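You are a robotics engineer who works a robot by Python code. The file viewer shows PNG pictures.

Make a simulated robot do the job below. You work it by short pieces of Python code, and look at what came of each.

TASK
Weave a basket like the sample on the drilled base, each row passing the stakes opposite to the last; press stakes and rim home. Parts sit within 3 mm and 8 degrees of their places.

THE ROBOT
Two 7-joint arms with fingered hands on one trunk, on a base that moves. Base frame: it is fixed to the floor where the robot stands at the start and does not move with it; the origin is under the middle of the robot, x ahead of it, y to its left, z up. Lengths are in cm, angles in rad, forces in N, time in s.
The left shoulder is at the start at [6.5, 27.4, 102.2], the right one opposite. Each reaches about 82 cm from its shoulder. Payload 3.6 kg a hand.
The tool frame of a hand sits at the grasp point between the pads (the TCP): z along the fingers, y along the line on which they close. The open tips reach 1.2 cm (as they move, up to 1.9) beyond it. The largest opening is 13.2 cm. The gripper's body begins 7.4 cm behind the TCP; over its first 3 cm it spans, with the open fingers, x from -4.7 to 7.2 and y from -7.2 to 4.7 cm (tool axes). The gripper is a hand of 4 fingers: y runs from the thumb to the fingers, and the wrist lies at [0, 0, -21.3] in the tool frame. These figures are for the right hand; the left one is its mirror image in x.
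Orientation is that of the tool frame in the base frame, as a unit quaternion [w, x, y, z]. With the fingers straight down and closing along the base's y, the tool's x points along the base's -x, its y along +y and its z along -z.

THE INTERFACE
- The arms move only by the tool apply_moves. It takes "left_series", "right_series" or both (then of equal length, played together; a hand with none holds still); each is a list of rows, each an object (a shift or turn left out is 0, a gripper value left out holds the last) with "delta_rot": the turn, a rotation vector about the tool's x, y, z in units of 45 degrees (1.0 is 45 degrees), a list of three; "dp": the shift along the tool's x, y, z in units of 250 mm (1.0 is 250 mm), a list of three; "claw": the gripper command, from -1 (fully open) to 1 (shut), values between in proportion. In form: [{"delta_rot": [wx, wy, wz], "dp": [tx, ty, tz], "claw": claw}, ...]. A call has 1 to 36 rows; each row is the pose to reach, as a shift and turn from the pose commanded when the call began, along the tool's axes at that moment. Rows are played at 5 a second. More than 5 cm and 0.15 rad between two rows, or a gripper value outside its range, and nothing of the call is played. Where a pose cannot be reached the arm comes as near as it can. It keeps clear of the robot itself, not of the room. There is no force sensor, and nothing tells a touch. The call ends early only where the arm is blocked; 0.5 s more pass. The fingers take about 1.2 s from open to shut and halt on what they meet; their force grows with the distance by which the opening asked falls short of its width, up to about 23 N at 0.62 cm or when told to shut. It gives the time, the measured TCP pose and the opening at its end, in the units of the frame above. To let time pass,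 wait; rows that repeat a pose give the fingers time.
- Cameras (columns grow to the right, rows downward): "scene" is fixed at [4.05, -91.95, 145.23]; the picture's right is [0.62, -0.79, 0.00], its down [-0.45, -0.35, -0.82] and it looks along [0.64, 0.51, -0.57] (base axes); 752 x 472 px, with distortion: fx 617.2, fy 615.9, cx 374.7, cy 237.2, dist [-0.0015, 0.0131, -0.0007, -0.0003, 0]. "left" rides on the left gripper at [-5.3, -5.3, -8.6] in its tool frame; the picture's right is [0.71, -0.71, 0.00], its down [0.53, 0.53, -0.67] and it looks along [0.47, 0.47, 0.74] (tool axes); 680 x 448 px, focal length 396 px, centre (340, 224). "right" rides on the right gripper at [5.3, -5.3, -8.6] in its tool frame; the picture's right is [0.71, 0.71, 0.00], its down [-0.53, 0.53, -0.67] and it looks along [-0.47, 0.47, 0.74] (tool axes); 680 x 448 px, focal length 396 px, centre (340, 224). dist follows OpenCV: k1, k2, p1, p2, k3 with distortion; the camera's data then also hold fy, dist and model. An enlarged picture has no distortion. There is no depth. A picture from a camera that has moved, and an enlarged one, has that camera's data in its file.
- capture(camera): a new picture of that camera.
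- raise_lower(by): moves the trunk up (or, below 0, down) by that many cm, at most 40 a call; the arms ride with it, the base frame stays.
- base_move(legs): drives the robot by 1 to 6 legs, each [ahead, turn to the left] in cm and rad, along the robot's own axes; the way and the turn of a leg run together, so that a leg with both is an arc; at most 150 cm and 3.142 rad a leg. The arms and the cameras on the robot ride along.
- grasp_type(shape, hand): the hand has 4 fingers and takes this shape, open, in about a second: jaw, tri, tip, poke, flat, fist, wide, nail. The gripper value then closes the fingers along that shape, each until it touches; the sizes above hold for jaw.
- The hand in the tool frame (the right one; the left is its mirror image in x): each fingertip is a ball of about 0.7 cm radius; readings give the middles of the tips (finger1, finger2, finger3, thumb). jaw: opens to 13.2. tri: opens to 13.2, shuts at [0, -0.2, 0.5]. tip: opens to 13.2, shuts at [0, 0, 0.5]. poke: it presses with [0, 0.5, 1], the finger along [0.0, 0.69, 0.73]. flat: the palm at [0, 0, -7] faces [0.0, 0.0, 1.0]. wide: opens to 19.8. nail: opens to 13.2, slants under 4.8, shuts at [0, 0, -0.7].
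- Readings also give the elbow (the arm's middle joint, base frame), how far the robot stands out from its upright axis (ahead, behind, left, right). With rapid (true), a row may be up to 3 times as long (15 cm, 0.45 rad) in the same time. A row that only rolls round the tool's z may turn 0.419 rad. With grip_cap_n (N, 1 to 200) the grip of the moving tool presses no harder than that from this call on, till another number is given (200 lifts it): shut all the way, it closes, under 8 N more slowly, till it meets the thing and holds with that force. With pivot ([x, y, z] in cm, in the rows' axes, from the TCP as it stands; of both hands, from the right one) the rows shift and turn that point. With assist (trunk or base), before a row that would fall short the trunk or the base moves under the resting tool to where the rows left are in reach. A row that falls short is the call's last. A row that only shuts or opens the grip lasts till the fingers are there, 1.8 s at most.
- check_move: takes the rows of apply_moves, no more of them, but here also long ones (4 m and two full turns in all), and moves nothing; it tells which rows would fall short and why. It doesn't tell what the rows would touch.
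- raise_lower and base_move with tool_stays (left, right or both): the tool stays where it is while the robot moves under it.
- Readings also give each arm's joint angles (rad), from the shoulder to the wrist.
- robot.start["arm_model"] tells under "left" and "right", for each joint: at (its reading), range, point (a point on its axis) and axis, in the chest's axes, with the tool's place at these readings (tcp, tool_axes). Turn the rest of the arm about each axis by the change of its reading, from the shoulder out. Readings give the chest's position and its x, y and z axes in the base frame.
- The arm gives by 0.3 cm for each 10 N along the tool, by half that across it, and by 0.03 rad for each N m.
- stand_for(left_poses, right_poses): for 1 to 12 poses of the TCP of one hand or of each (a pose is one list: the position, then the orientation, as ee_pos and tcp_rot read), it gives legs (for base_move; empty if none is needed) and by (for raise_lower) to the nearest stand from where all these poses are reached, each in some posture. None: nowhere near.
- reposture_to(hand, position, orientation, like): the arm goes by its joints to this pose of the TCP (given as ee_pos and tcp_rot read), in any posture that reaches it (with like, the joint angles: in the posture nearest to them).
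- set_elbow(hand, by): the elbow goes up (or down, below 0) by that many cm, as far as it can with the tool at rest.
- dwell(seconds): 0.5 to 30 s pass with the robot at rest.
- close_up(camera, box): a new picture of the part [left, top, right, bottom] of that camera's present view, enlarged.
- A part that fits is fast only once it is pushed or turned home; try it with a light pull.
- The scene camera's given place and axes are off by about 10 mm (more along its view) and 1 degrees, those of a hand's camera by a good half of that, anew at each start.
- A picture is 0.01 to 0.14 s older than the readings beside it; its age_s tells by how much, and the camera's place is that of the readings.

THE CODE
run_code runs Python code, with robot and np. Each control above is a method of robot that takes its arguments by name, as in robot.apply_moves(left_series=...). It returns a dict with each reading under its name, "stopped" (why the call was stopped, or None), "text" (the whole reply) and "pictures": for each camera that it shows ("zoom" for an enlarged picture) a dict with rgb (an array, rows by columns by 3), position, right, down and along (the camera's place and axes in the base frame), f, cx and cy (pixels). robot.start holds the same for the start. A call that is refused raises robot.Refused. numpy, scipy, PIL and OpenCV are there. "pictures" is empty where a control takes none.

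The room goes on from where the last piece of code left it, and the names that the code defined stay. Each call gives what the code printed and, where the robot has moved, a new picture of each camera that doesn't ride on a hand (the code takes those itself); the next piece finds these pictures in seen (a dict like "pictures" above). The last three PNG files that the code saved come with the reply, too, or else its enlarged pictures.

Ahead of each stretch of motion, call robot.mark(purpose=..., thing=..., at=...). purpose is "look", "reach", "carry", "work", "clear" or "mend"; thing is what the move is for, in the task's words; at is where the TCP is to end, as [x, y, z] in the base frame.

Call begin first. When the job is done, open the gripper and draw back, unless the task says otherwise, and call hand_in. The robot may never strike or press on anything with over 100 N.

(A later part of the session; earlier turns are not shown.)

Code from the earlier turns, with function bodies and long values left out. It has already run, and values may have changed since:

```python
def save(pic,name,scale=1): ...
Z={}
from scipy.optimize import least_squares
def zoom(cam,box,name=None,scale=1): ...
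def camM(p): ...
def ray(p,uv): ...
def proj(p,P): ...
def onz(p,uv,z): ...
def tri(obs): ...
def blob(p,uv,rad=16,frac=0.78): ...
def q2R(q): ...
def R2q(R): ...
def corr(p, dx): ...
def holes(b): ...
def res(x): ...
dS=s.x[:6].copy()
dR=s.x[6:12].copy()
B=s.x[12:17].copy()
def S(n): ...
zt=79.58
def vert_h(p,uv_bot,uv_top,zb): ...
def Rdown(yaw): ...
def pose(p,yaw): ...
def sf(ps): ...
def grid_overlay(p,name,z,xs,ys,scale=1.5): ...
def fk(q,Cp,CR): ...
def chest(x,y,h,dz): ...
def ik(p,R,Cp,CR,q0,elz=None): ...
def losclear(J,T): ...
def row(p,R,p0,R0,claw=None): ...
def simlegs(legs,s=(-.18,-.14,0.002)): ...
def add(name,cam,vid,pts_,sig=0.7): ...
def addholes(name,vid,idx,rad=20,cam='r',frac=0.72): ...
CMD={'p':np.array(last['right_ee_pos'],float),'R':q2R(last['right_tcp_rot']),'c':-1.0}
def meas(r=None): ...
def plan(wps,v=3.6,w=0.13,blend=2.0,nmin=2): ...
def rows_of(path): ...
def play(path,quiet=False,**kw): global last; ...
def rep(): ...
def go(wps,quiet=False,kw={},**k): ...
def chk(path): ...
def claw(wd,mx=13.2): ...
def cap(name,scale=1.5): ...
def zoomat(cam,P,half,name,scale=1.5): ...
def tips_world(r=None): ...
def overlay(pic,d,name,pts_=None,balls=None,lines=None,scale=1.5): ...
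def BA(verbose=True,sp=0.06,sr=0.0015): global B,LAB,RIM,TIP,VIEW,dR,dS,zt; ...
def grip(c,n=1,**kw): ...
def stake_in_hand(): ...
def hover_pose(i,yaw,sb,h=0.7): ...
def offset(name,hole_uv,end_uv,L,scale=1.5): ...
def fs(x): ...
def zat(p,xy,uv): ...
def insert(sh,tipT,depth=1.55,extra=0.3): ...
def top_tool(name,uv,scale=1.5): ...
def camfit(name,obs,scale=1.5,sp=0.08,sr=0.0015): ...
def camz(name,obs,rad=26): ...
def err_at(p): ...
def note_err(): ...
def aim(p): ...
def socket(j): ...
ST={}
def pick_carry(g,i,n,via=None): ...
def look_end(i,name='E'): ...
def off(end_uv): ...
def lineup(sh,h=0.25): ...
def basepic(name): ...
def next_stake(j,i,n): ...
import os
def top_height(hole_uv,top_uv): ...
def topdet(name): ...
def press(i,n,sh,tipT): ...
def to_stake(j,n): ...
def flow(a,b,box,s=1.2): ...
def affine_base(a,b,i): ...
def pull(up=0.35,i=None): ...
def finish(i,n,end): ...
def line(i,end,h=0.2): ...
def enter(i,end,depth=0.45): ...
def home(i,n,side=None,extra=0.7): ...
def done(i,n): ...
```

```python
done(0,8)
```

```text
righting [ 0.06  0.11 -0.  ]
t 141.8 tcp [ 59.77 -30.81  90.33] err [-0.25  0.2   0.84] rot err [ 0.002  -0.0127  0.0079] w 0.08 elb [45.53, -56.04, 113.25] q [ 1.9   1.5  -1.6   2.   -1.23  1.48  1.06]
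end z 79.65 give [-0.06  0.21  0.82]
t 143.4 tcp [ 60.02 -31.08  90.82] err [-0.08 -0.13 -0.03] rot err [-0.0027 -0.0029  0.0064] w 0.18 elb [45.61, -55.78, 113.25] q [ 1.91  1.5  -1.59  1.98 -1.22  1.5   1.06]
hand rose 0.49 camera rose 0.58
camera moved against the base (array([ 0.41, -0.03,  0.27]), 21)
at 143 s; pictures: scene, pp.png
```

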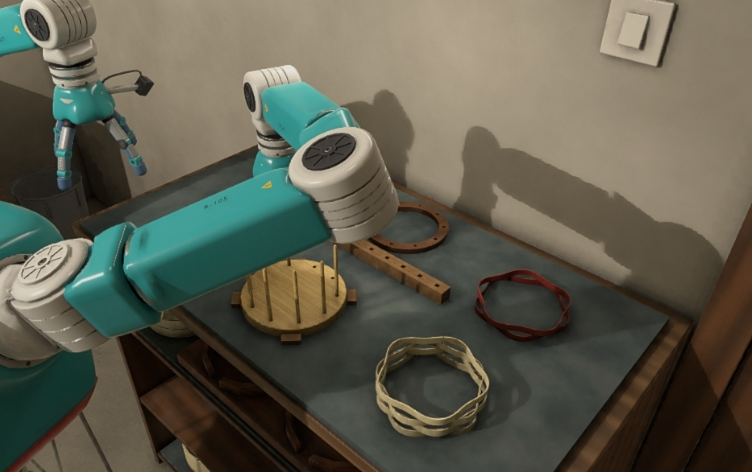

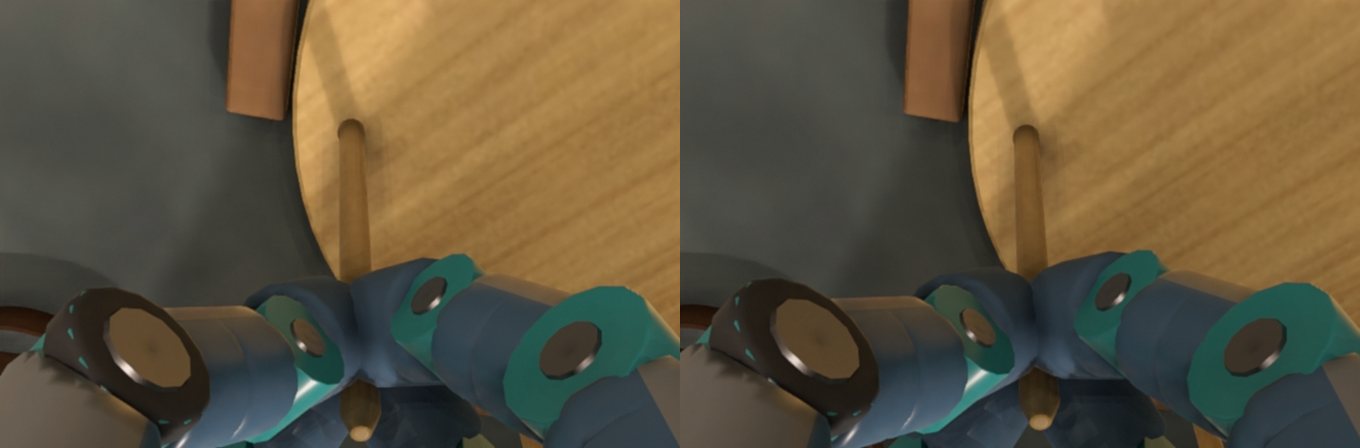

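```python
next_stake(1,2,9)
```

```text
t 147.7 tcp [ 72.97 -24.94  90.27] err [-0.21 -0.03  0.03] rot err [ 0.0018 -0.0008 -0.0005] w 2.05 elb [52.41, -45.55, 111.32] q [ 1.83  1.1  -1.56  1.31 -1.25  1.55  0.17]
target [ 72.82 -25.05  90.25]
gripped at [ 72.79 -25.    90.13] w 0.0 L 10.55
t 152.0 tcp [ 61.72 -39.01  92.69] err [-0.36 -0.03 -0.05] rot err [0.     0.     0.0062] w 0.0 elb [41.79, -59.94, 112.25] q [ 1.87  1.67 -1.56  1.9  -1.22  1.59  0.5 ]
hole score 30.0 shift px (np.float64(-10.0), np.float64(-7.5))
at 152 s; pictures: scene, E.png, crop.png
```

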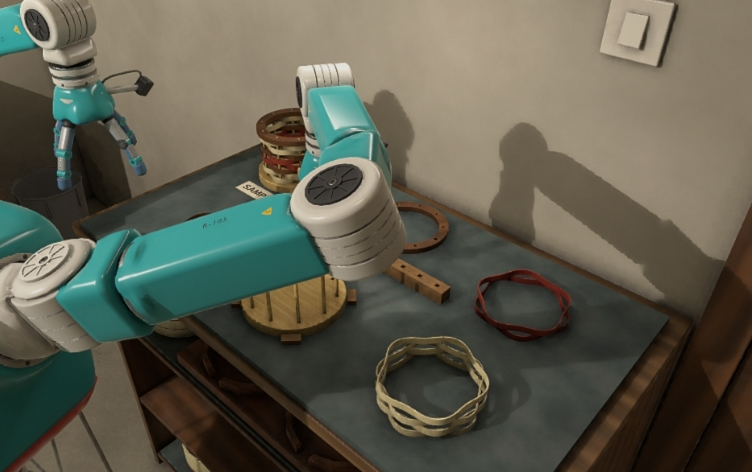

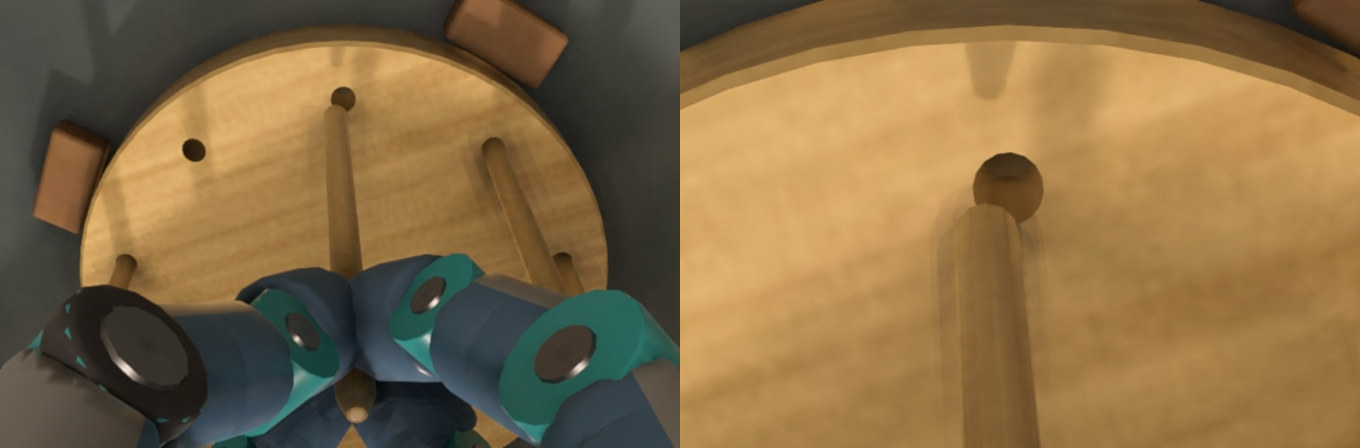

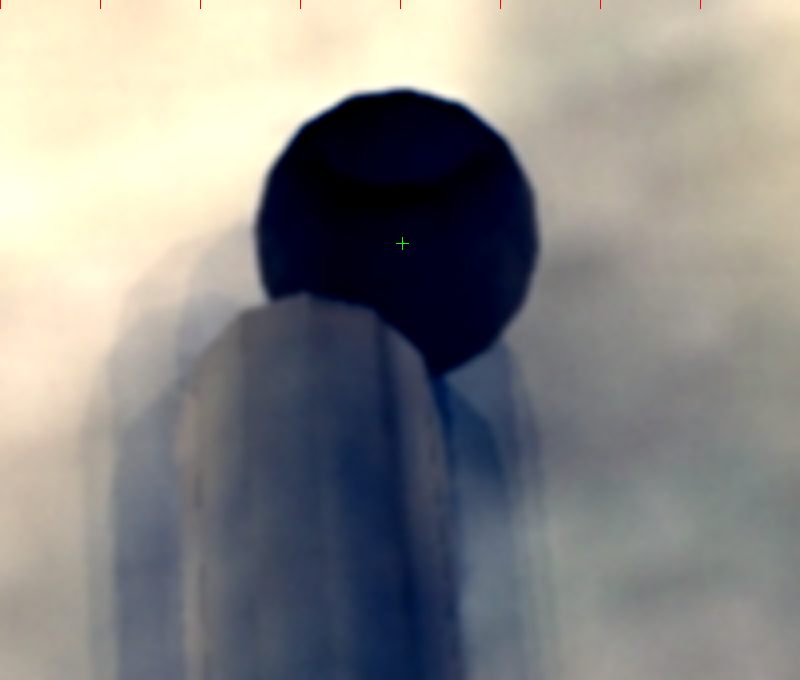

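```python
ST['L']=10.62;line(2,(314,298))
```

```text
tip tool [-0.05 -0.47 10.62] tip [ 62.13 -38.78  82.07] hole [ 62.03 -38.96  81.23] shift [-0.1  -0.18 -0.84]
t 152.9 tcp [ 61.8  -39.26  91.94] err [-0.18 -0.1  -0.16] rot err [ 0.0006 -0.0028  0.0062] w 0.0 elb [41.67, -60.2, 112.54] q [ 1.86  1.68 -1.56  1.91 -1.23  1.57  0.5 ]
hole score 25.0 shift px (np.float64(-12.5), np.float64(20.0))
at 153 s; pictures: scene, crop.png
```

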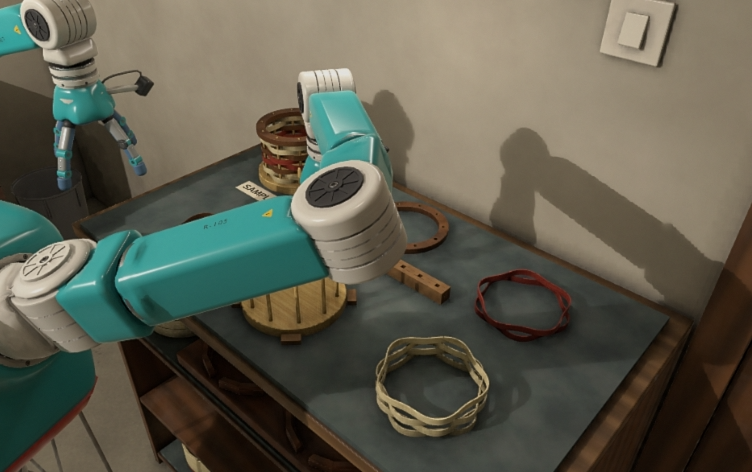

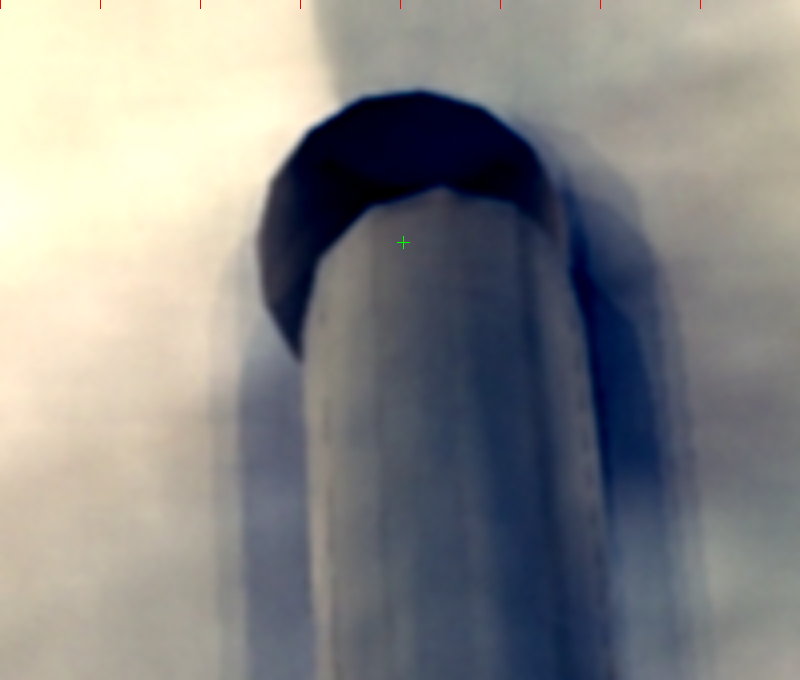

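```python
enter(2,(434,186))
```

```text
tip tool [-0.31 -0.11 10.62] tip [ 61.81 -38.92  81.32] hole [ 61.82 -38.86  81.23] shift [ 0.01  0.07 -0.09]
t 153.8 tcp [ 61.79 -39.23  91.49] err [-0.24 -0.13 -0.07] rot err [0.     0.     0.0062] w 0.0 elb [41.79, -60.15, 112.41] q [ 1.85  1.68 -1.56  1.91 -1.23  1.56  0.5 ]
hole score 25.8 shift px (np.float64(-31.5), np.float64(11.0))
at 154 s; pictures: scene, crop.png
```

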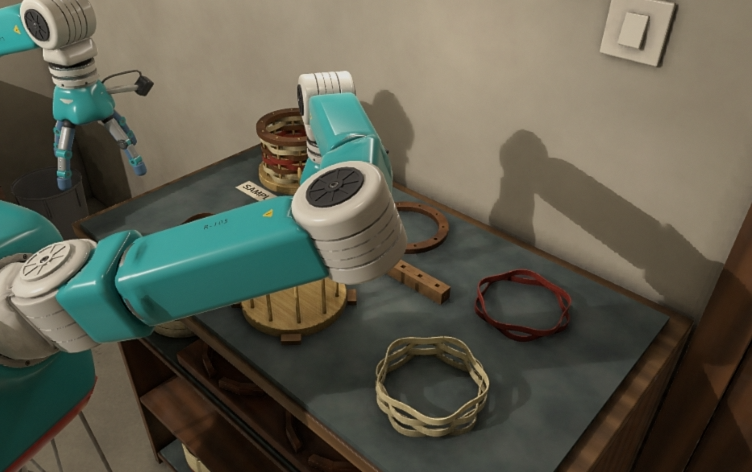

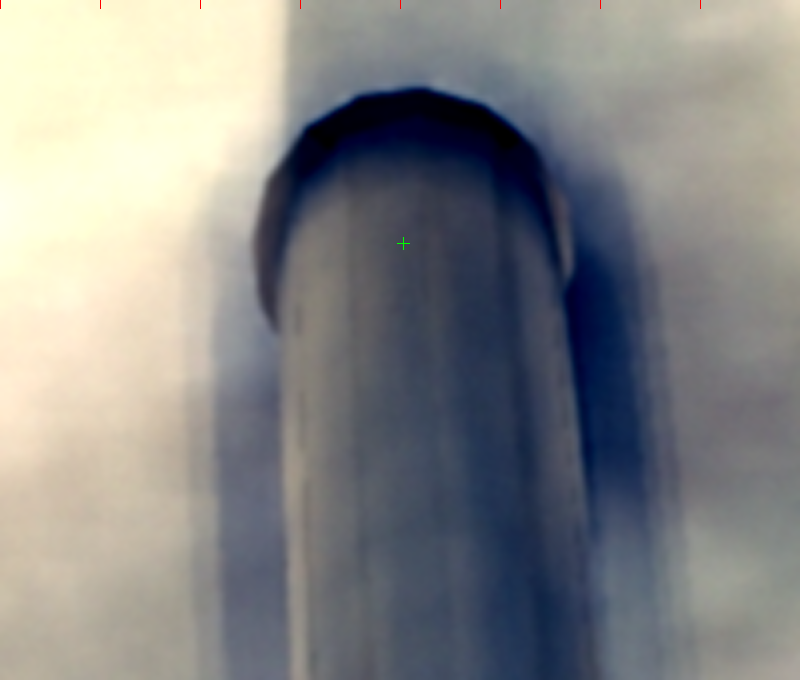

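```python
done(2,9)
```

```text
righting [ 0.16  0.49 -0.  ]
t 155.4 tcp [ 62.03 -38.85  90.34] err [-0.03 -0.16  0.73] rot err [ 0.0017 -0.0083  0.0034] w 0.0 elb [41.94, -60.23, 112.27] q [ 1.82  1.67 -1.57  1.92 -1.25  1.52  0.51]
end z 79.72 give [ 0.15 -0.05  0.89]
t 157.1 tcp [ 62.03 -38.63  90.91] err [-0.11  0.   -0.14] rot err [0.0011 0.0017 0.0034] w 0.0 elb [42.26, -59.81, 112.43] q [ 1.83  1.67 -1.56  1.91 -1.24  1.54  0.51]
hand rose 0.57 camera rose 0.63
too many indices for array: array is 1-dimensional, but 2 were indexed
at 157 s; pictures: scene, pp.png
```

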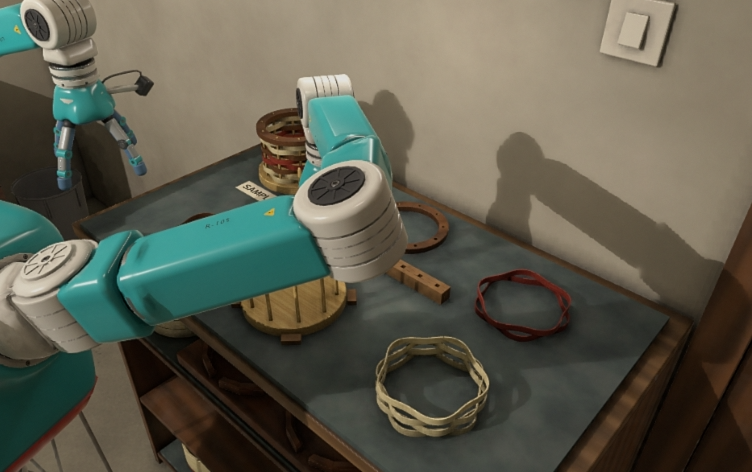

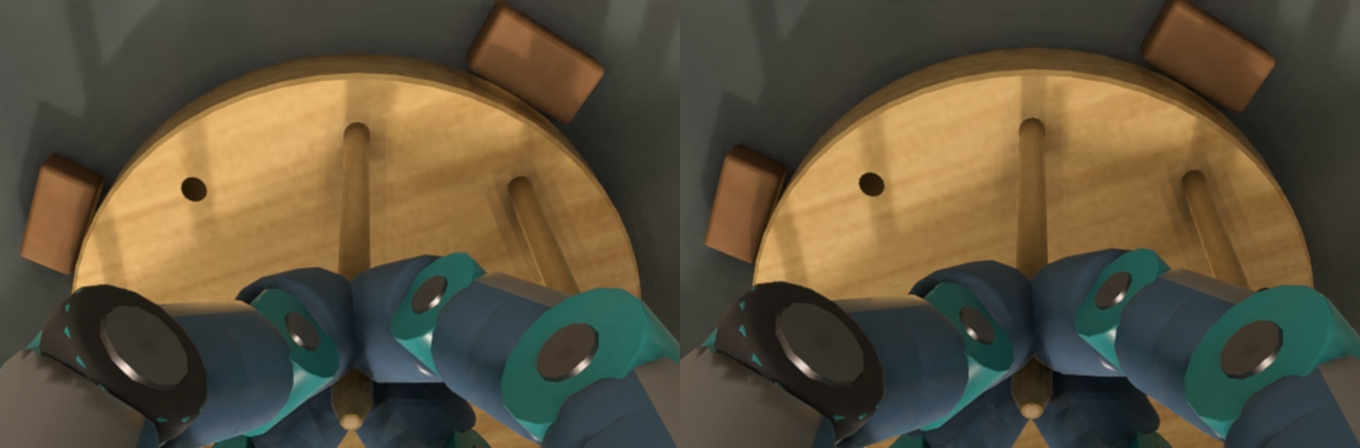

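```python
next_stake(0,1,10)
```

```text
t 161.6 tcp [ 73.05 -21.55  90.23] err [-0.31 -0.18  0.03] rot err [-0.0007 -0.0063  0.0058] w 2.29 elb [53.28, -42.84, 111.12] q [ 1.84  1.   -1.56  1.25 -1.25  1.56  0.2 ]
target [ 73.08 -21.47  90.25]
gripped at [ 73.1  -21.44  90.32] w 0.33 L 10.74
t 166.1 tcp [ 62.42 -34.57  92.83] err [-0.05  0.06 -0.08] rot err [-0.0005 -0.0019 -0.0001] w 0.36 elb [44.39, -57.39, 112.66] q [ 1.85  1.56 -1.5   1.87 -1.22  1.59 -0.02]
hole score 30.0 shift px (np.float64(-31.5), np.float64(-6.5))
at 166 s; pictures: scene, E.png, crop.png
```

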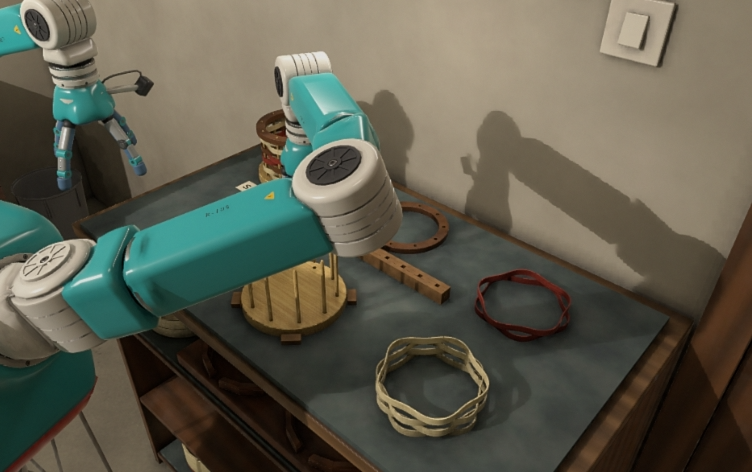

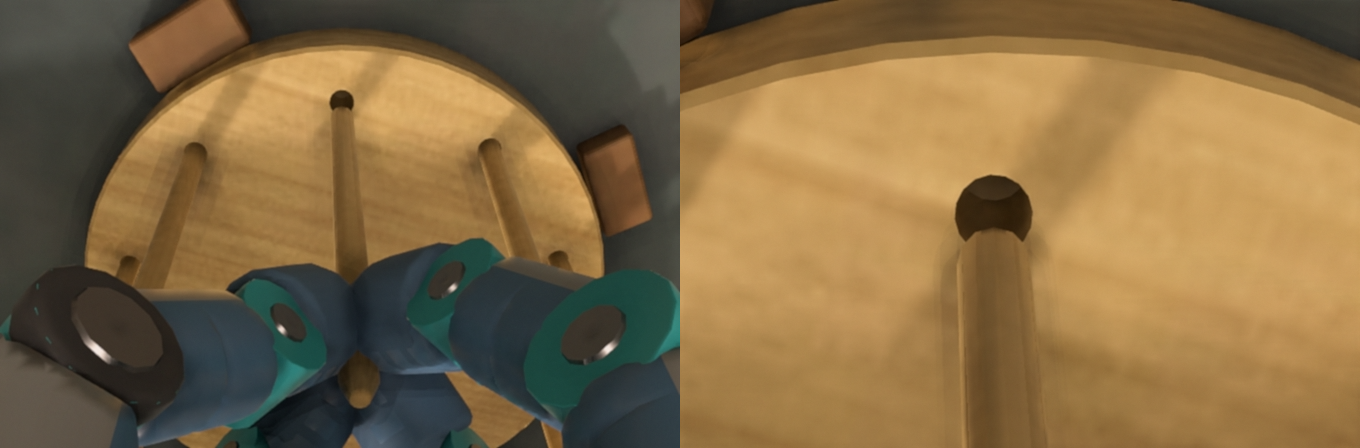

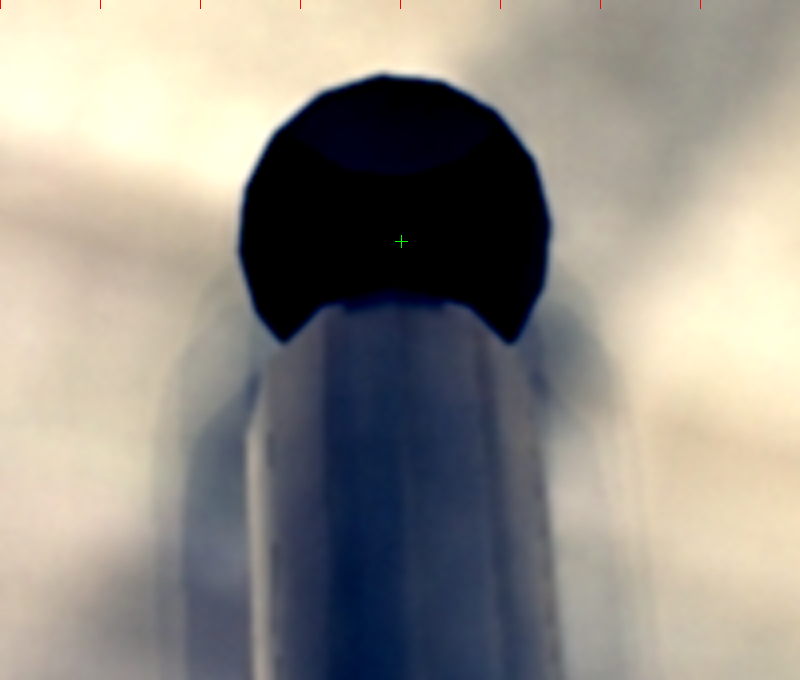

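```python
line(1,(402,296))
```

```text
tip tool [-0.23 -0.05 10.74] tip [ 62.27 -34.41  82.09] hole [ 62.23 -34.43  81.23] shift [-0.04 -0.01 -0.86]
t 167.2 tcp [ 62.25 -34.77  92.32] err [-0.18 -0.12  0.06] rot err [-0.0005 -0.0019 -0.0001] w 0.4 elb [44.65, -57.65, 112.49] q [ 1.84  1.56 -1.5   1.89 -1.23  1.58 -0.02]
hole score 30.0 shift px (np.float64(-9.5), np.float64(-12.5))
at 167 s; pictures: scene, crop.png
```

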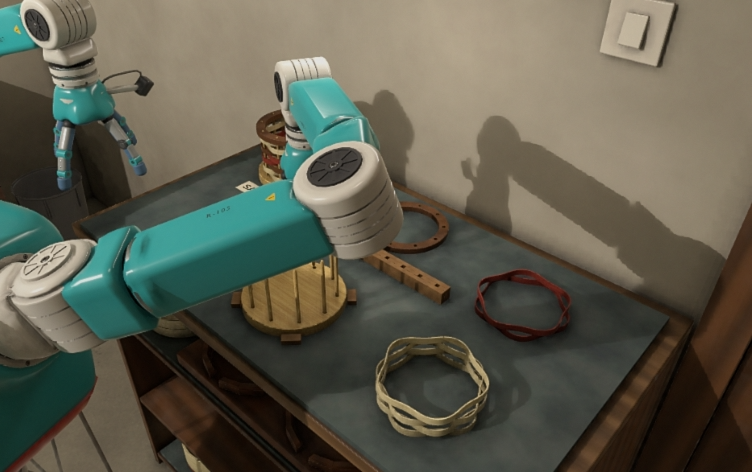

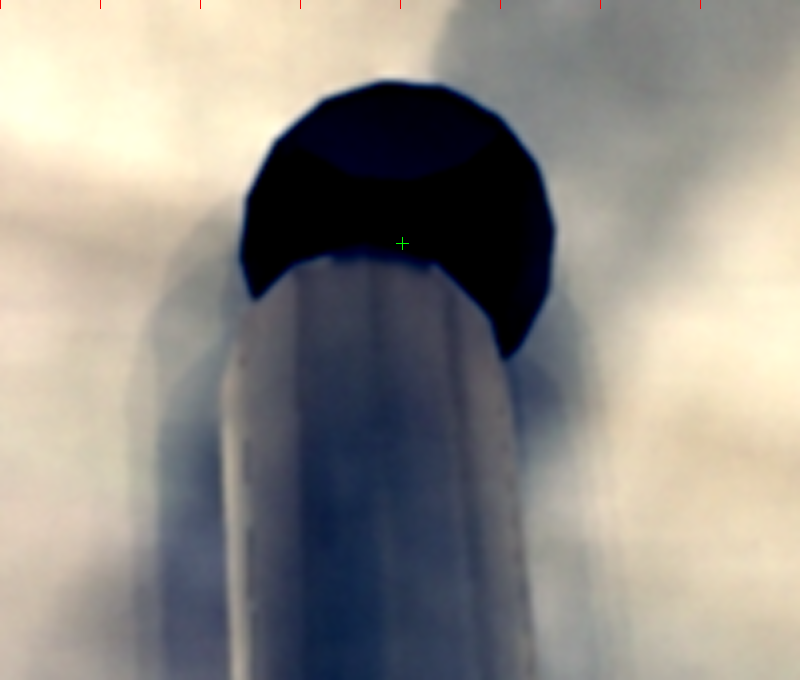

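```python
enter(1,(371,248))
```

```text
tip tool [-0.11 -0.21 10.74] tip [ 62.29 -34.54  81.58] hole [ 62.32 -34.6   81.23] shift [ 0.04 -0.06 -0.35]
t 168.5 tcp [ 62.29 -34.73  91.74] err [-0.21 -0.03  0.28] rot err [ 0.0003 -0.0063 -0.0001] w 0.43 elb [44.27, -57.74, 112.29] q [ 1.83  1.56 -1.5   1.89 -1.23  1.56 -0.02]
hole score 13.7 shift px (np.float64(-17.5), np.float64(-17.5))
at 168 s; pictures: scene, crop.png
```

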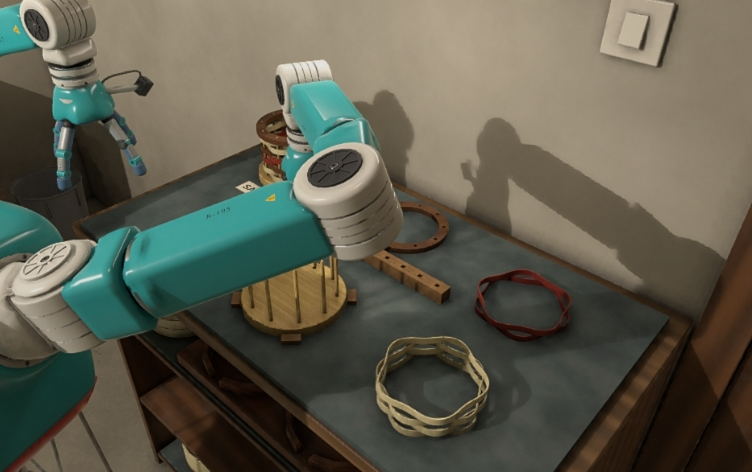

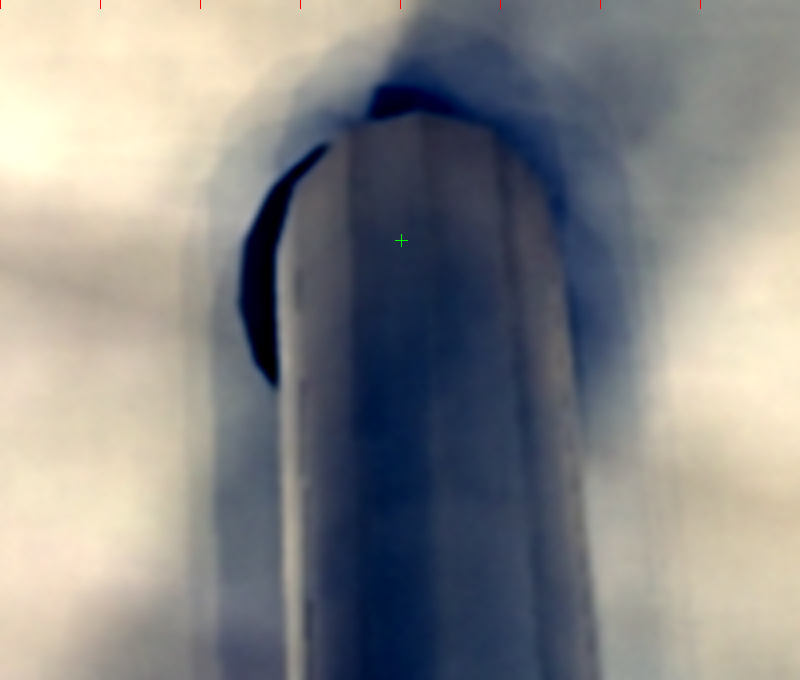

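```python
robot.mark(purpose='mend',thing='stake 10',at=[62.1,-34.75,92.0])
pH=corr(Z['E'],dR);u=np.array(pH['along'])*[1,1,0];u/=np.linalg.norm(u);rt=np.array(pH['right'])
ST['L']=10.62
go([(CMD['p']+[0,0,0.45],None,None,0.3),(CMD['p']+[0,0,0.6]+0.2*u-0.05*rt,None,None,0.25)],blend=0.5)
look_end(1);os.remove('E.png')
```

```text
t 169.8 tcp [ 62.08 -34.88  91.93] err [-0.22 -0.18 -0.13] rot err [-0.0005 -0.0019  0.0005] w 0.4 elb [44.23, -57.79, 112.38] q [ 1.83  1.57 -1.5   1.89 -1.23  1.57 -0.02]
hole score 27.5 shift px (np.float64(-15.0), np.float64(-18.5))
at 170 s; pictures: scene, crop.png
```

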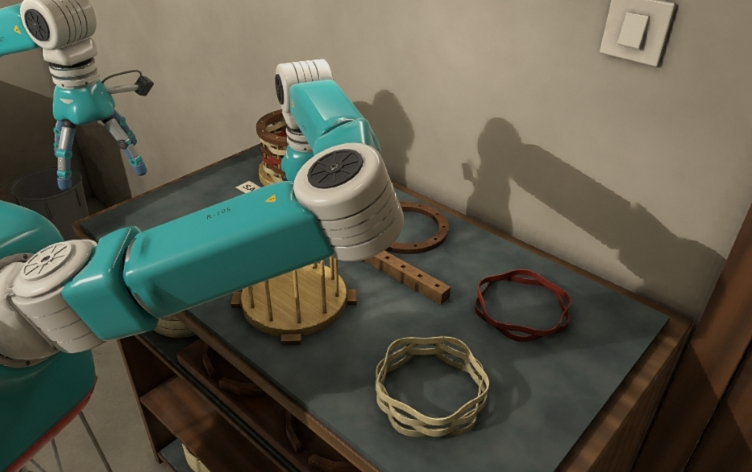

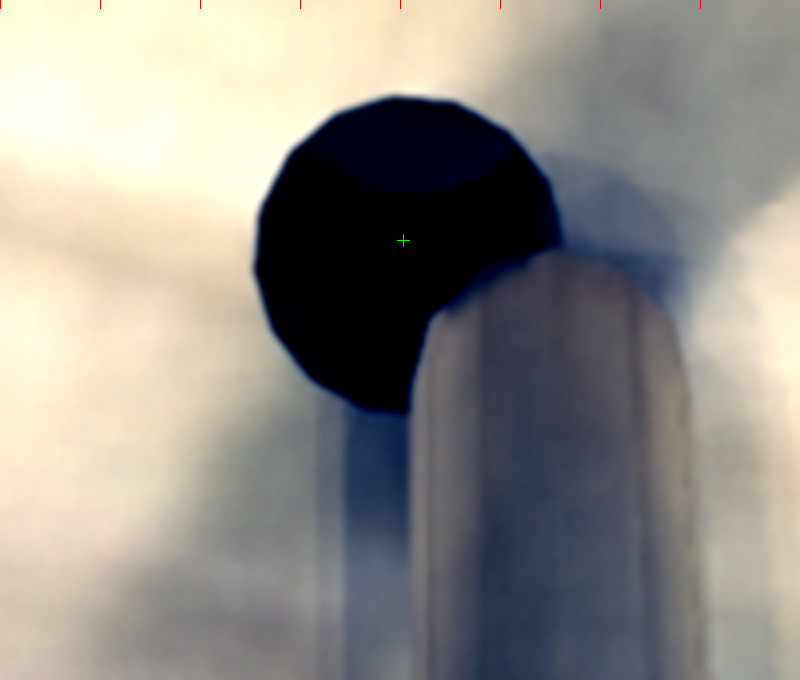

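```python
ST['L']=10.5
sh,tipT=off((546,240))
go([(CMD['p']+[sh[0],sh[1],0],None,None,0.2)],blend=0.5);look_end(1);os.remove('E.png')
```

```text
tip tool [ 0.22 -0.17 10.5 ] tip [ 62.38 -34.85  81.43] hole [ 62.36 -34.54  81.23] shift [-0.01  0.31 -0.2 ]
t 170.9 tcp [ 62.11 -34.58  91.88] err [-0.17 -0.19 -0.18] rot err [-0.0005 -0.0019  0.0005] w 0.36 elb [44.53, -57.69, 112.59] q [ 1.83  1.56 -1.5   1.89 -1.23  1.57 -0.01]
hole score 29.1 shift px (np.float64(-19.0), np.float64(0.0))
at 171 s; pictures: scene, crop.png
```

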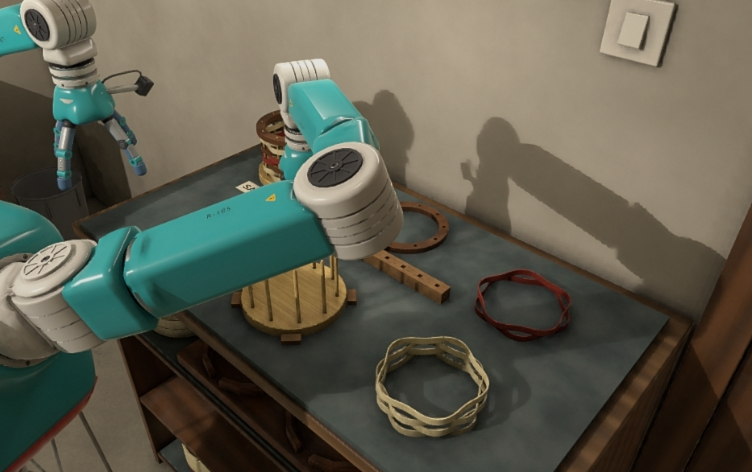

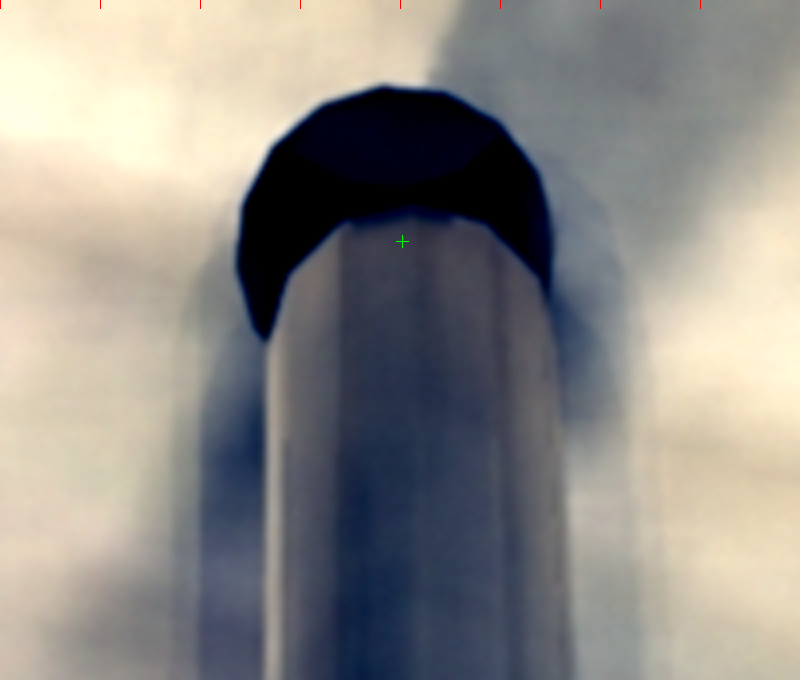

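```python
enter(1,(416,186),depth=0.55)
```

```text
tip tool [ 0.09 -0.07 10.5 ] tip [ 62.24 -34.57  81.38] hole [ 62.2  -34.55  81.23] shift [-0.04  0.02 -0.15]
t 172.2 tcp [ 62.14 -34.55  91.27] err [-0.14 -0.19 -0.09] rot err [-0.0005 -0.0019  0.0005] w 0.46 elb [44.6, -57.51, 112.37] q [ 1.82  1.56 -1.5   1.9  -1.24  1.56 -0.01]
hole score 25.8 shift px (np.float64(-25.5), np.float64(-22.5))
at 172 s; pictures: scene, crop.png
```

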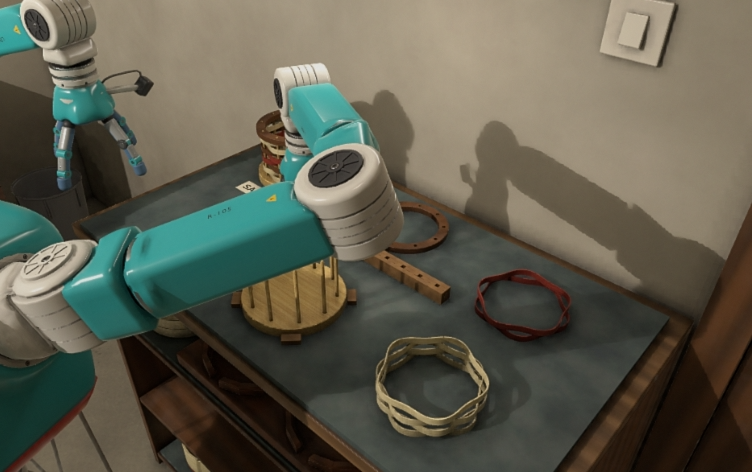

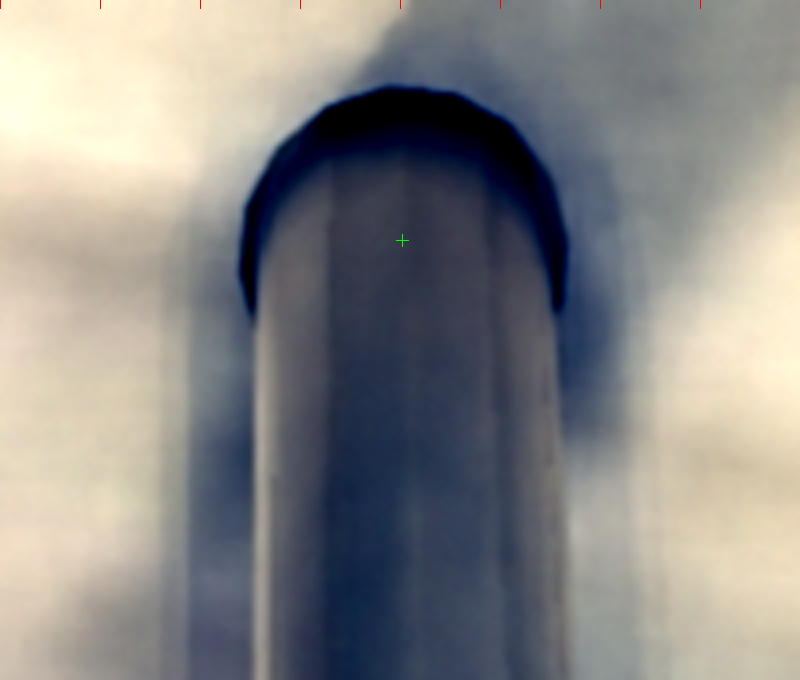

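```python
done(1,10)
```

```text
righting [ 0.23  0.08 -0.  ]
t 174.1 tcp [ 62.45 -34.44  90.14] err [ 0.05 -0.08  0.63] rot err [ 0.0012 -0.0107  0.0024] w 0.54 elb [44.58, -57.53, 112.25] q [ 1.79  1.56 -1.5   1.91 -1.26  1.52 -0.01]
end z 79.64 give [0.23 0.11 0.81]
t 175.8 tcp [ 62.27 -34.34  90.79] err [-0.21 -0.04 -0.08] rot err [0.     0.     0.0005] w 0.39 elb [44.62, -57.44, 112.48] q [ 1.82  1.55 -1.53  1.9  -1.24  1.53 -0.01]
hand rose 0.65 camera rose 0.43
too many indices for array: array is 1-dimensional, but 2 were indexed
at 176 s; pictures: scene, pp.png
```

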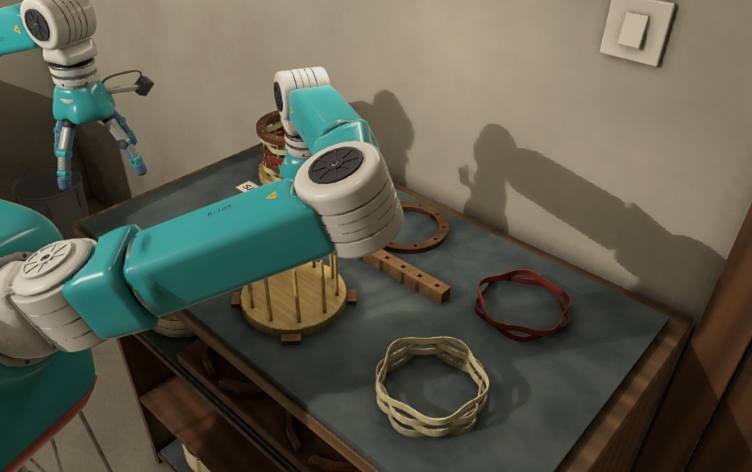

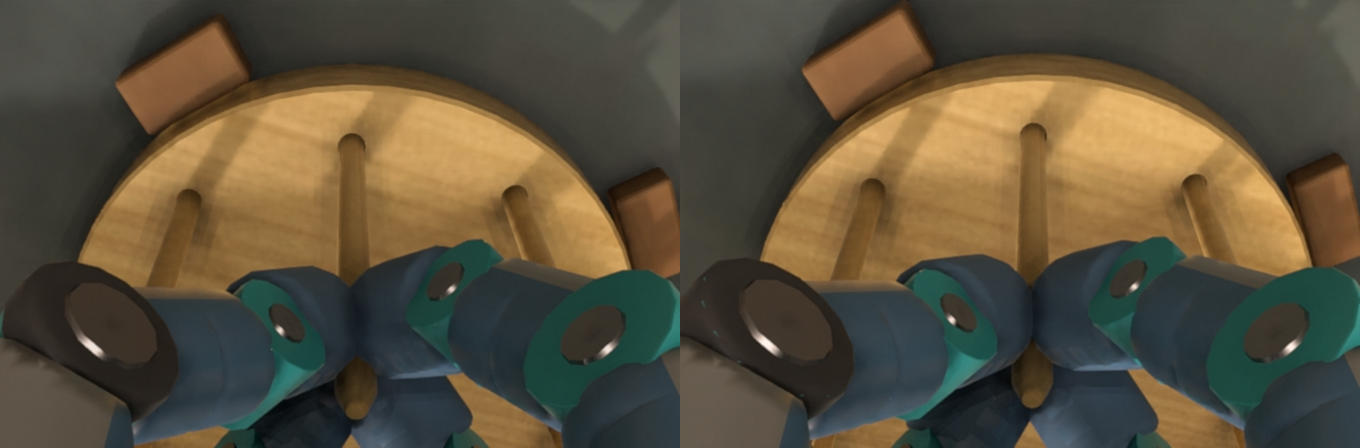

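```python
RH=1.1
def ringpts(c,z,phi,R0,A,n=200,dr=0,th=None):
    th=np.linspace(0,2*np.pi,n) if th is None else th;r=R0+dr+A*np.cos(5*(th-phi))
    return np.c_[c[0]+r*np.cos(th),c[1]+r*np.sin(th),np.full(len(th),z)]
clicks={'cream':(4,[(400,73),(500,76),(620,69),(700,85),(760,140),(810,235),(865,305),(878,350),(845,405),(760,455),(680,525),(580,557),(490,535),(390,465),(300,428),(235,365),(228,320),(262,240),(282,160),(330,98)]),
'red':(2,[(540,74),(640,100),(730,155),(830,215),(910,275),(920,330),(870,410),(830,505),(730,553),(620,540),(510,513),(380,495),(280,450),(240,370),(225,285),(198,215),(240,145),(340,118),(440,92)]),
'brown':(2,[(540,114),(640,132),(780,148),(870,185),(885,250),(858,340),(840,410),(740,465),(600,490),(480,520),(390,529),(300,505),(240,430),(170,370),(163,315),(420,135)])}
from scipy.optimize import minimize
RG={}
for nm,(k_,pts_) in clicks.items():
    p=S(nm);z=zt+k_*RH;P=onz(p,np.array(pts_)/1.5,z)
    def f(x):
        d=P[:,:2]-x[:2];return np.hypot(*d.T)-x[3]-x[4]*np.cos(5*(np.arctan2(d[:,1],d[:,0])-x[2]))
    s=min((least_squares(f,[*P[:,:2].mean(0),ph,7,.6]) for ph in(0,.3,.6,.9)),key=lambda s:s.cost);x=s.x
    if x[4]<0:x[4]*=-1;x[2]+=np.pi/5
    x[2]%=2*np.pi/5;print(nm,x.round(3),np.degrees(x[2]).round(1),np.abs(s.fun).max().round(2));RG[nm]=x
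    overlay(Z[nm],dS,'o_'+nm,lines=[ringpts(x[:2],z,x[2],x[3],x[4])]+[ringpts(x[:2],z-RH*j,x[2]+j*np.pi/5,x[3],x[4]) for j in range(1,k_)])
```

```text
cream [ 53.102 -64.242   0.067   6.981   0.538] 3.9 0.12
red [ 76.86  -65.986   0.404   7.014   0.519] 23.1 0.1
brown [ 56.765 -13.535   1.04    7.024   0.518] 59.6 0.15
at 176 s; pictures: o_cream.png, o_red.png, o_brown.png
```

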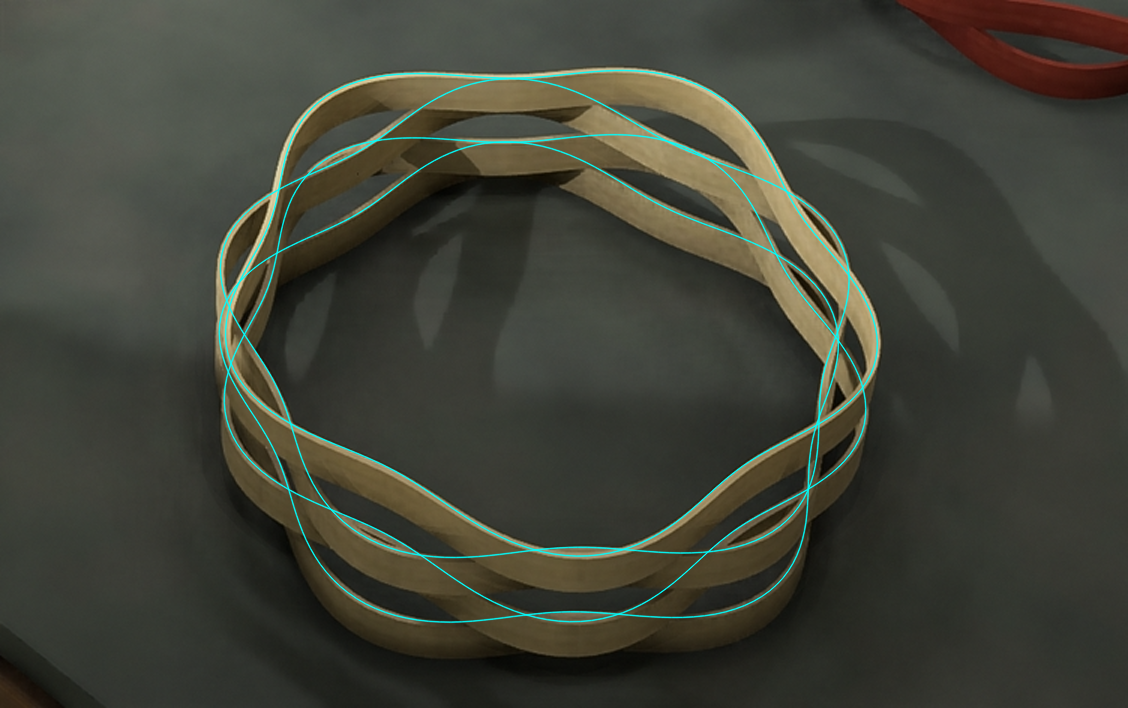

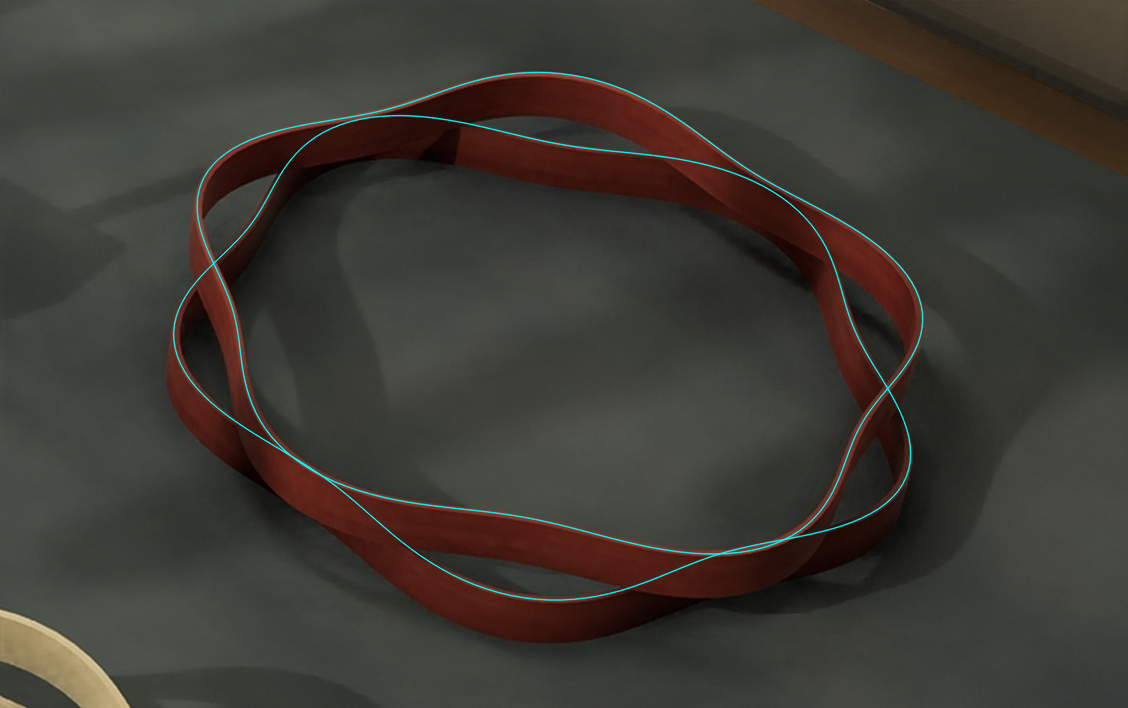

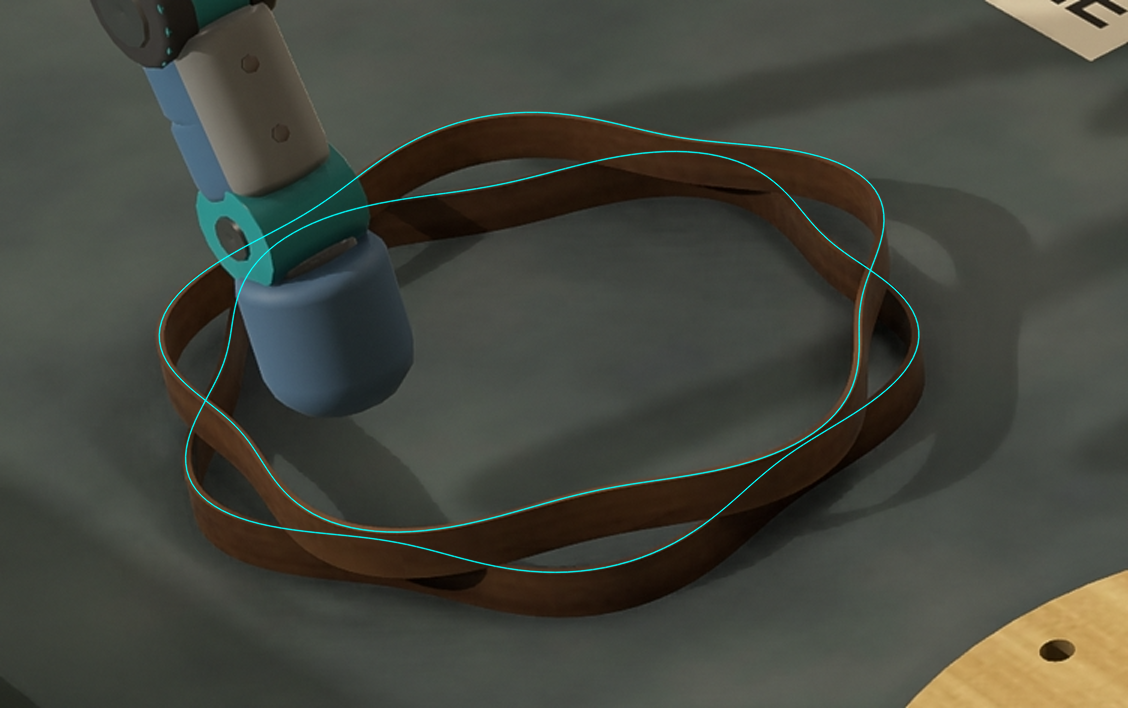

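```python
RA=0.53;SL=np.degrees(np.arctan(5*RA/7))
def crossing(c,thc,sgn=1):
    t=np.radians(thc);return np.array([c[0]+7*np.cos(t),c[1]+7*np.sin(t)]),thc+sgn*SL+90
xy,psi=crossing(RG['cream'],np.degrees(RG['cream'][2])+90);print(xy,psi)
p=CMD['p'];dn=np.array([0,0,0.45])
robot.mark(purpose='clear',thing='stake 10',at=list(meas()[0]+[0,0,3.5]))
play([(p-dn*.6,CMD['R'],1.0),(p-dn,CMD['R'],1.0),(p-dn,CMD['R'],claw(2.2))],quiet=True)
robot.mark(purpose='reach',thing='cream row 1',at=[*xy,zt+4*RH+0.2])
path=plan([(p+[0,0,3.8],None,None,1.8),(np.r_[xy+[1.5,4],94.5],Rdown(psi-8),claw(9)),(np.r_[xy,91],Rdown(psi),claw(13.2))],blend=1.8)
if chk(path):
    play(path,grip_cap_n=12)
    last=robot.grasp_type(shape='tip',hand='right');CMD['c']=-1.0;print(last['text']);cap('C0')
```

```text
[ 52.63141479 -57.25802581] 204.5919251442877
every row is in reach
right fingertips at the last pose, as now bent (base frame): [[54.2, -56.7, 90.4], [53.3, -59.1, 90.4], [51.0, -58.2, 90.3], [51.8, -55.8, 90.4]]
t 180.5 tcp [ 52.64 -57.39  90.88] err [ 0.01 -0.13 -0.12] rot err [ 0.0037 -0.0074  0.0064] w 12.08 elb [25.09, -66.74, 109.56] q [ 1.8   2.27 -1.61  2.02 -1.28  1.62 -1.58]
clock: 181.4
left_ee_pos: [44.09, -7.67, 99.94]
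left_tcp_rot: [-0.001, -0.157, 0.988, 0.0]
left_grip_width: 13.19
left_shape: jaw
left_fingertips: [[-7.27, 0.07, 0.51], [-0.02, 7.23, 0.45], [7.32, 0.0, 0.5], [0.0, -7.29, 0.53]]
left_joint angles: [2.007, 0.311, -0.99, 1.491, -1.274, 1.854, 0.126]
left_elbow: [36.28, 18.54, 112.58]
right_ee_pos: [52.61, -57.38, 90.88]
right_tcp_rot: [-0.001, 0.977, 0.214, 0.002]
right_grip_width: 13.18
right_shape: tip
right_fingertips: [[9.46, 0.01, -0.79], [-0.02, 7.31, 0.44], [-9.47, 0.01, -0.85], [0.01, -7.24, 0.5]]
right_joint angles: [1.805, 2.267, -1.609, 2.021, -1.283, 1.627, -1.578]
right_elbow: [25.37, -67.01, 109.75]
trunk travel left (down, up): [-27.8, 39.7]
robot x, y, heading: [9.15, -12.42, 0.317]
stands out: [42.9, 25.2, 34.6, 64.5]
chest position: [11.33, -11.59, 99.97]
chest axes: [[0.9443, 0.3087, -0.1138], [-0.3107, 0.9505, 0.0001], [0.1082, 0.0353, 0.9935]]
at 181 s; pictures: scene, C0.png
```

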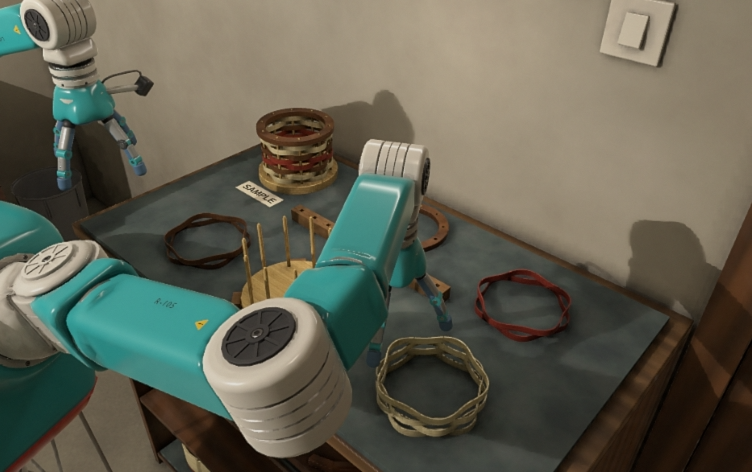

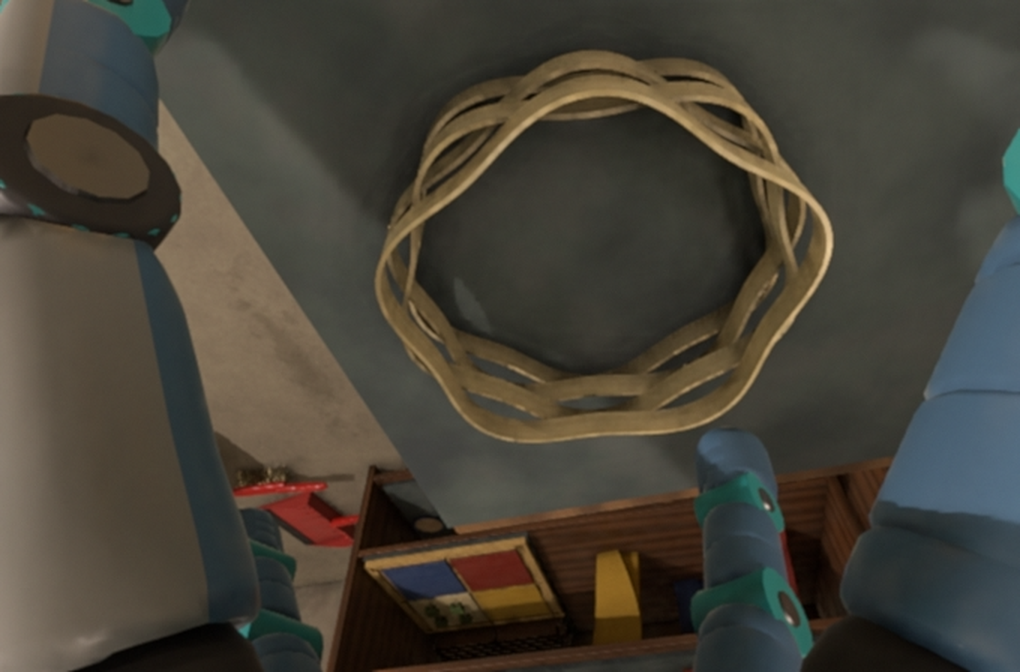

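```python
x=RG['cream'];ztop=zt+4*RH
zoom('right',[240,20,570,305],'C0z');overlay(Z['C0z'],dR,'C0z',lines=[ringpts(x[:2],ztop,x[2],7,RA)],pts_=[[*xy,ztop]],scale=2)
zoomat('scene',np.r_[holes(B)[[7,8,9,0,1]]+[0,0,10],holes(B)[[9,0]]],8,'Sx');overlay(Z['Sx'],dS,'Sx',pts_=np.r_[holes(B),holes(B)+[0,0,10.05]])
```

```text
at 181 s; pictures: C0z.png, Sx.png
```

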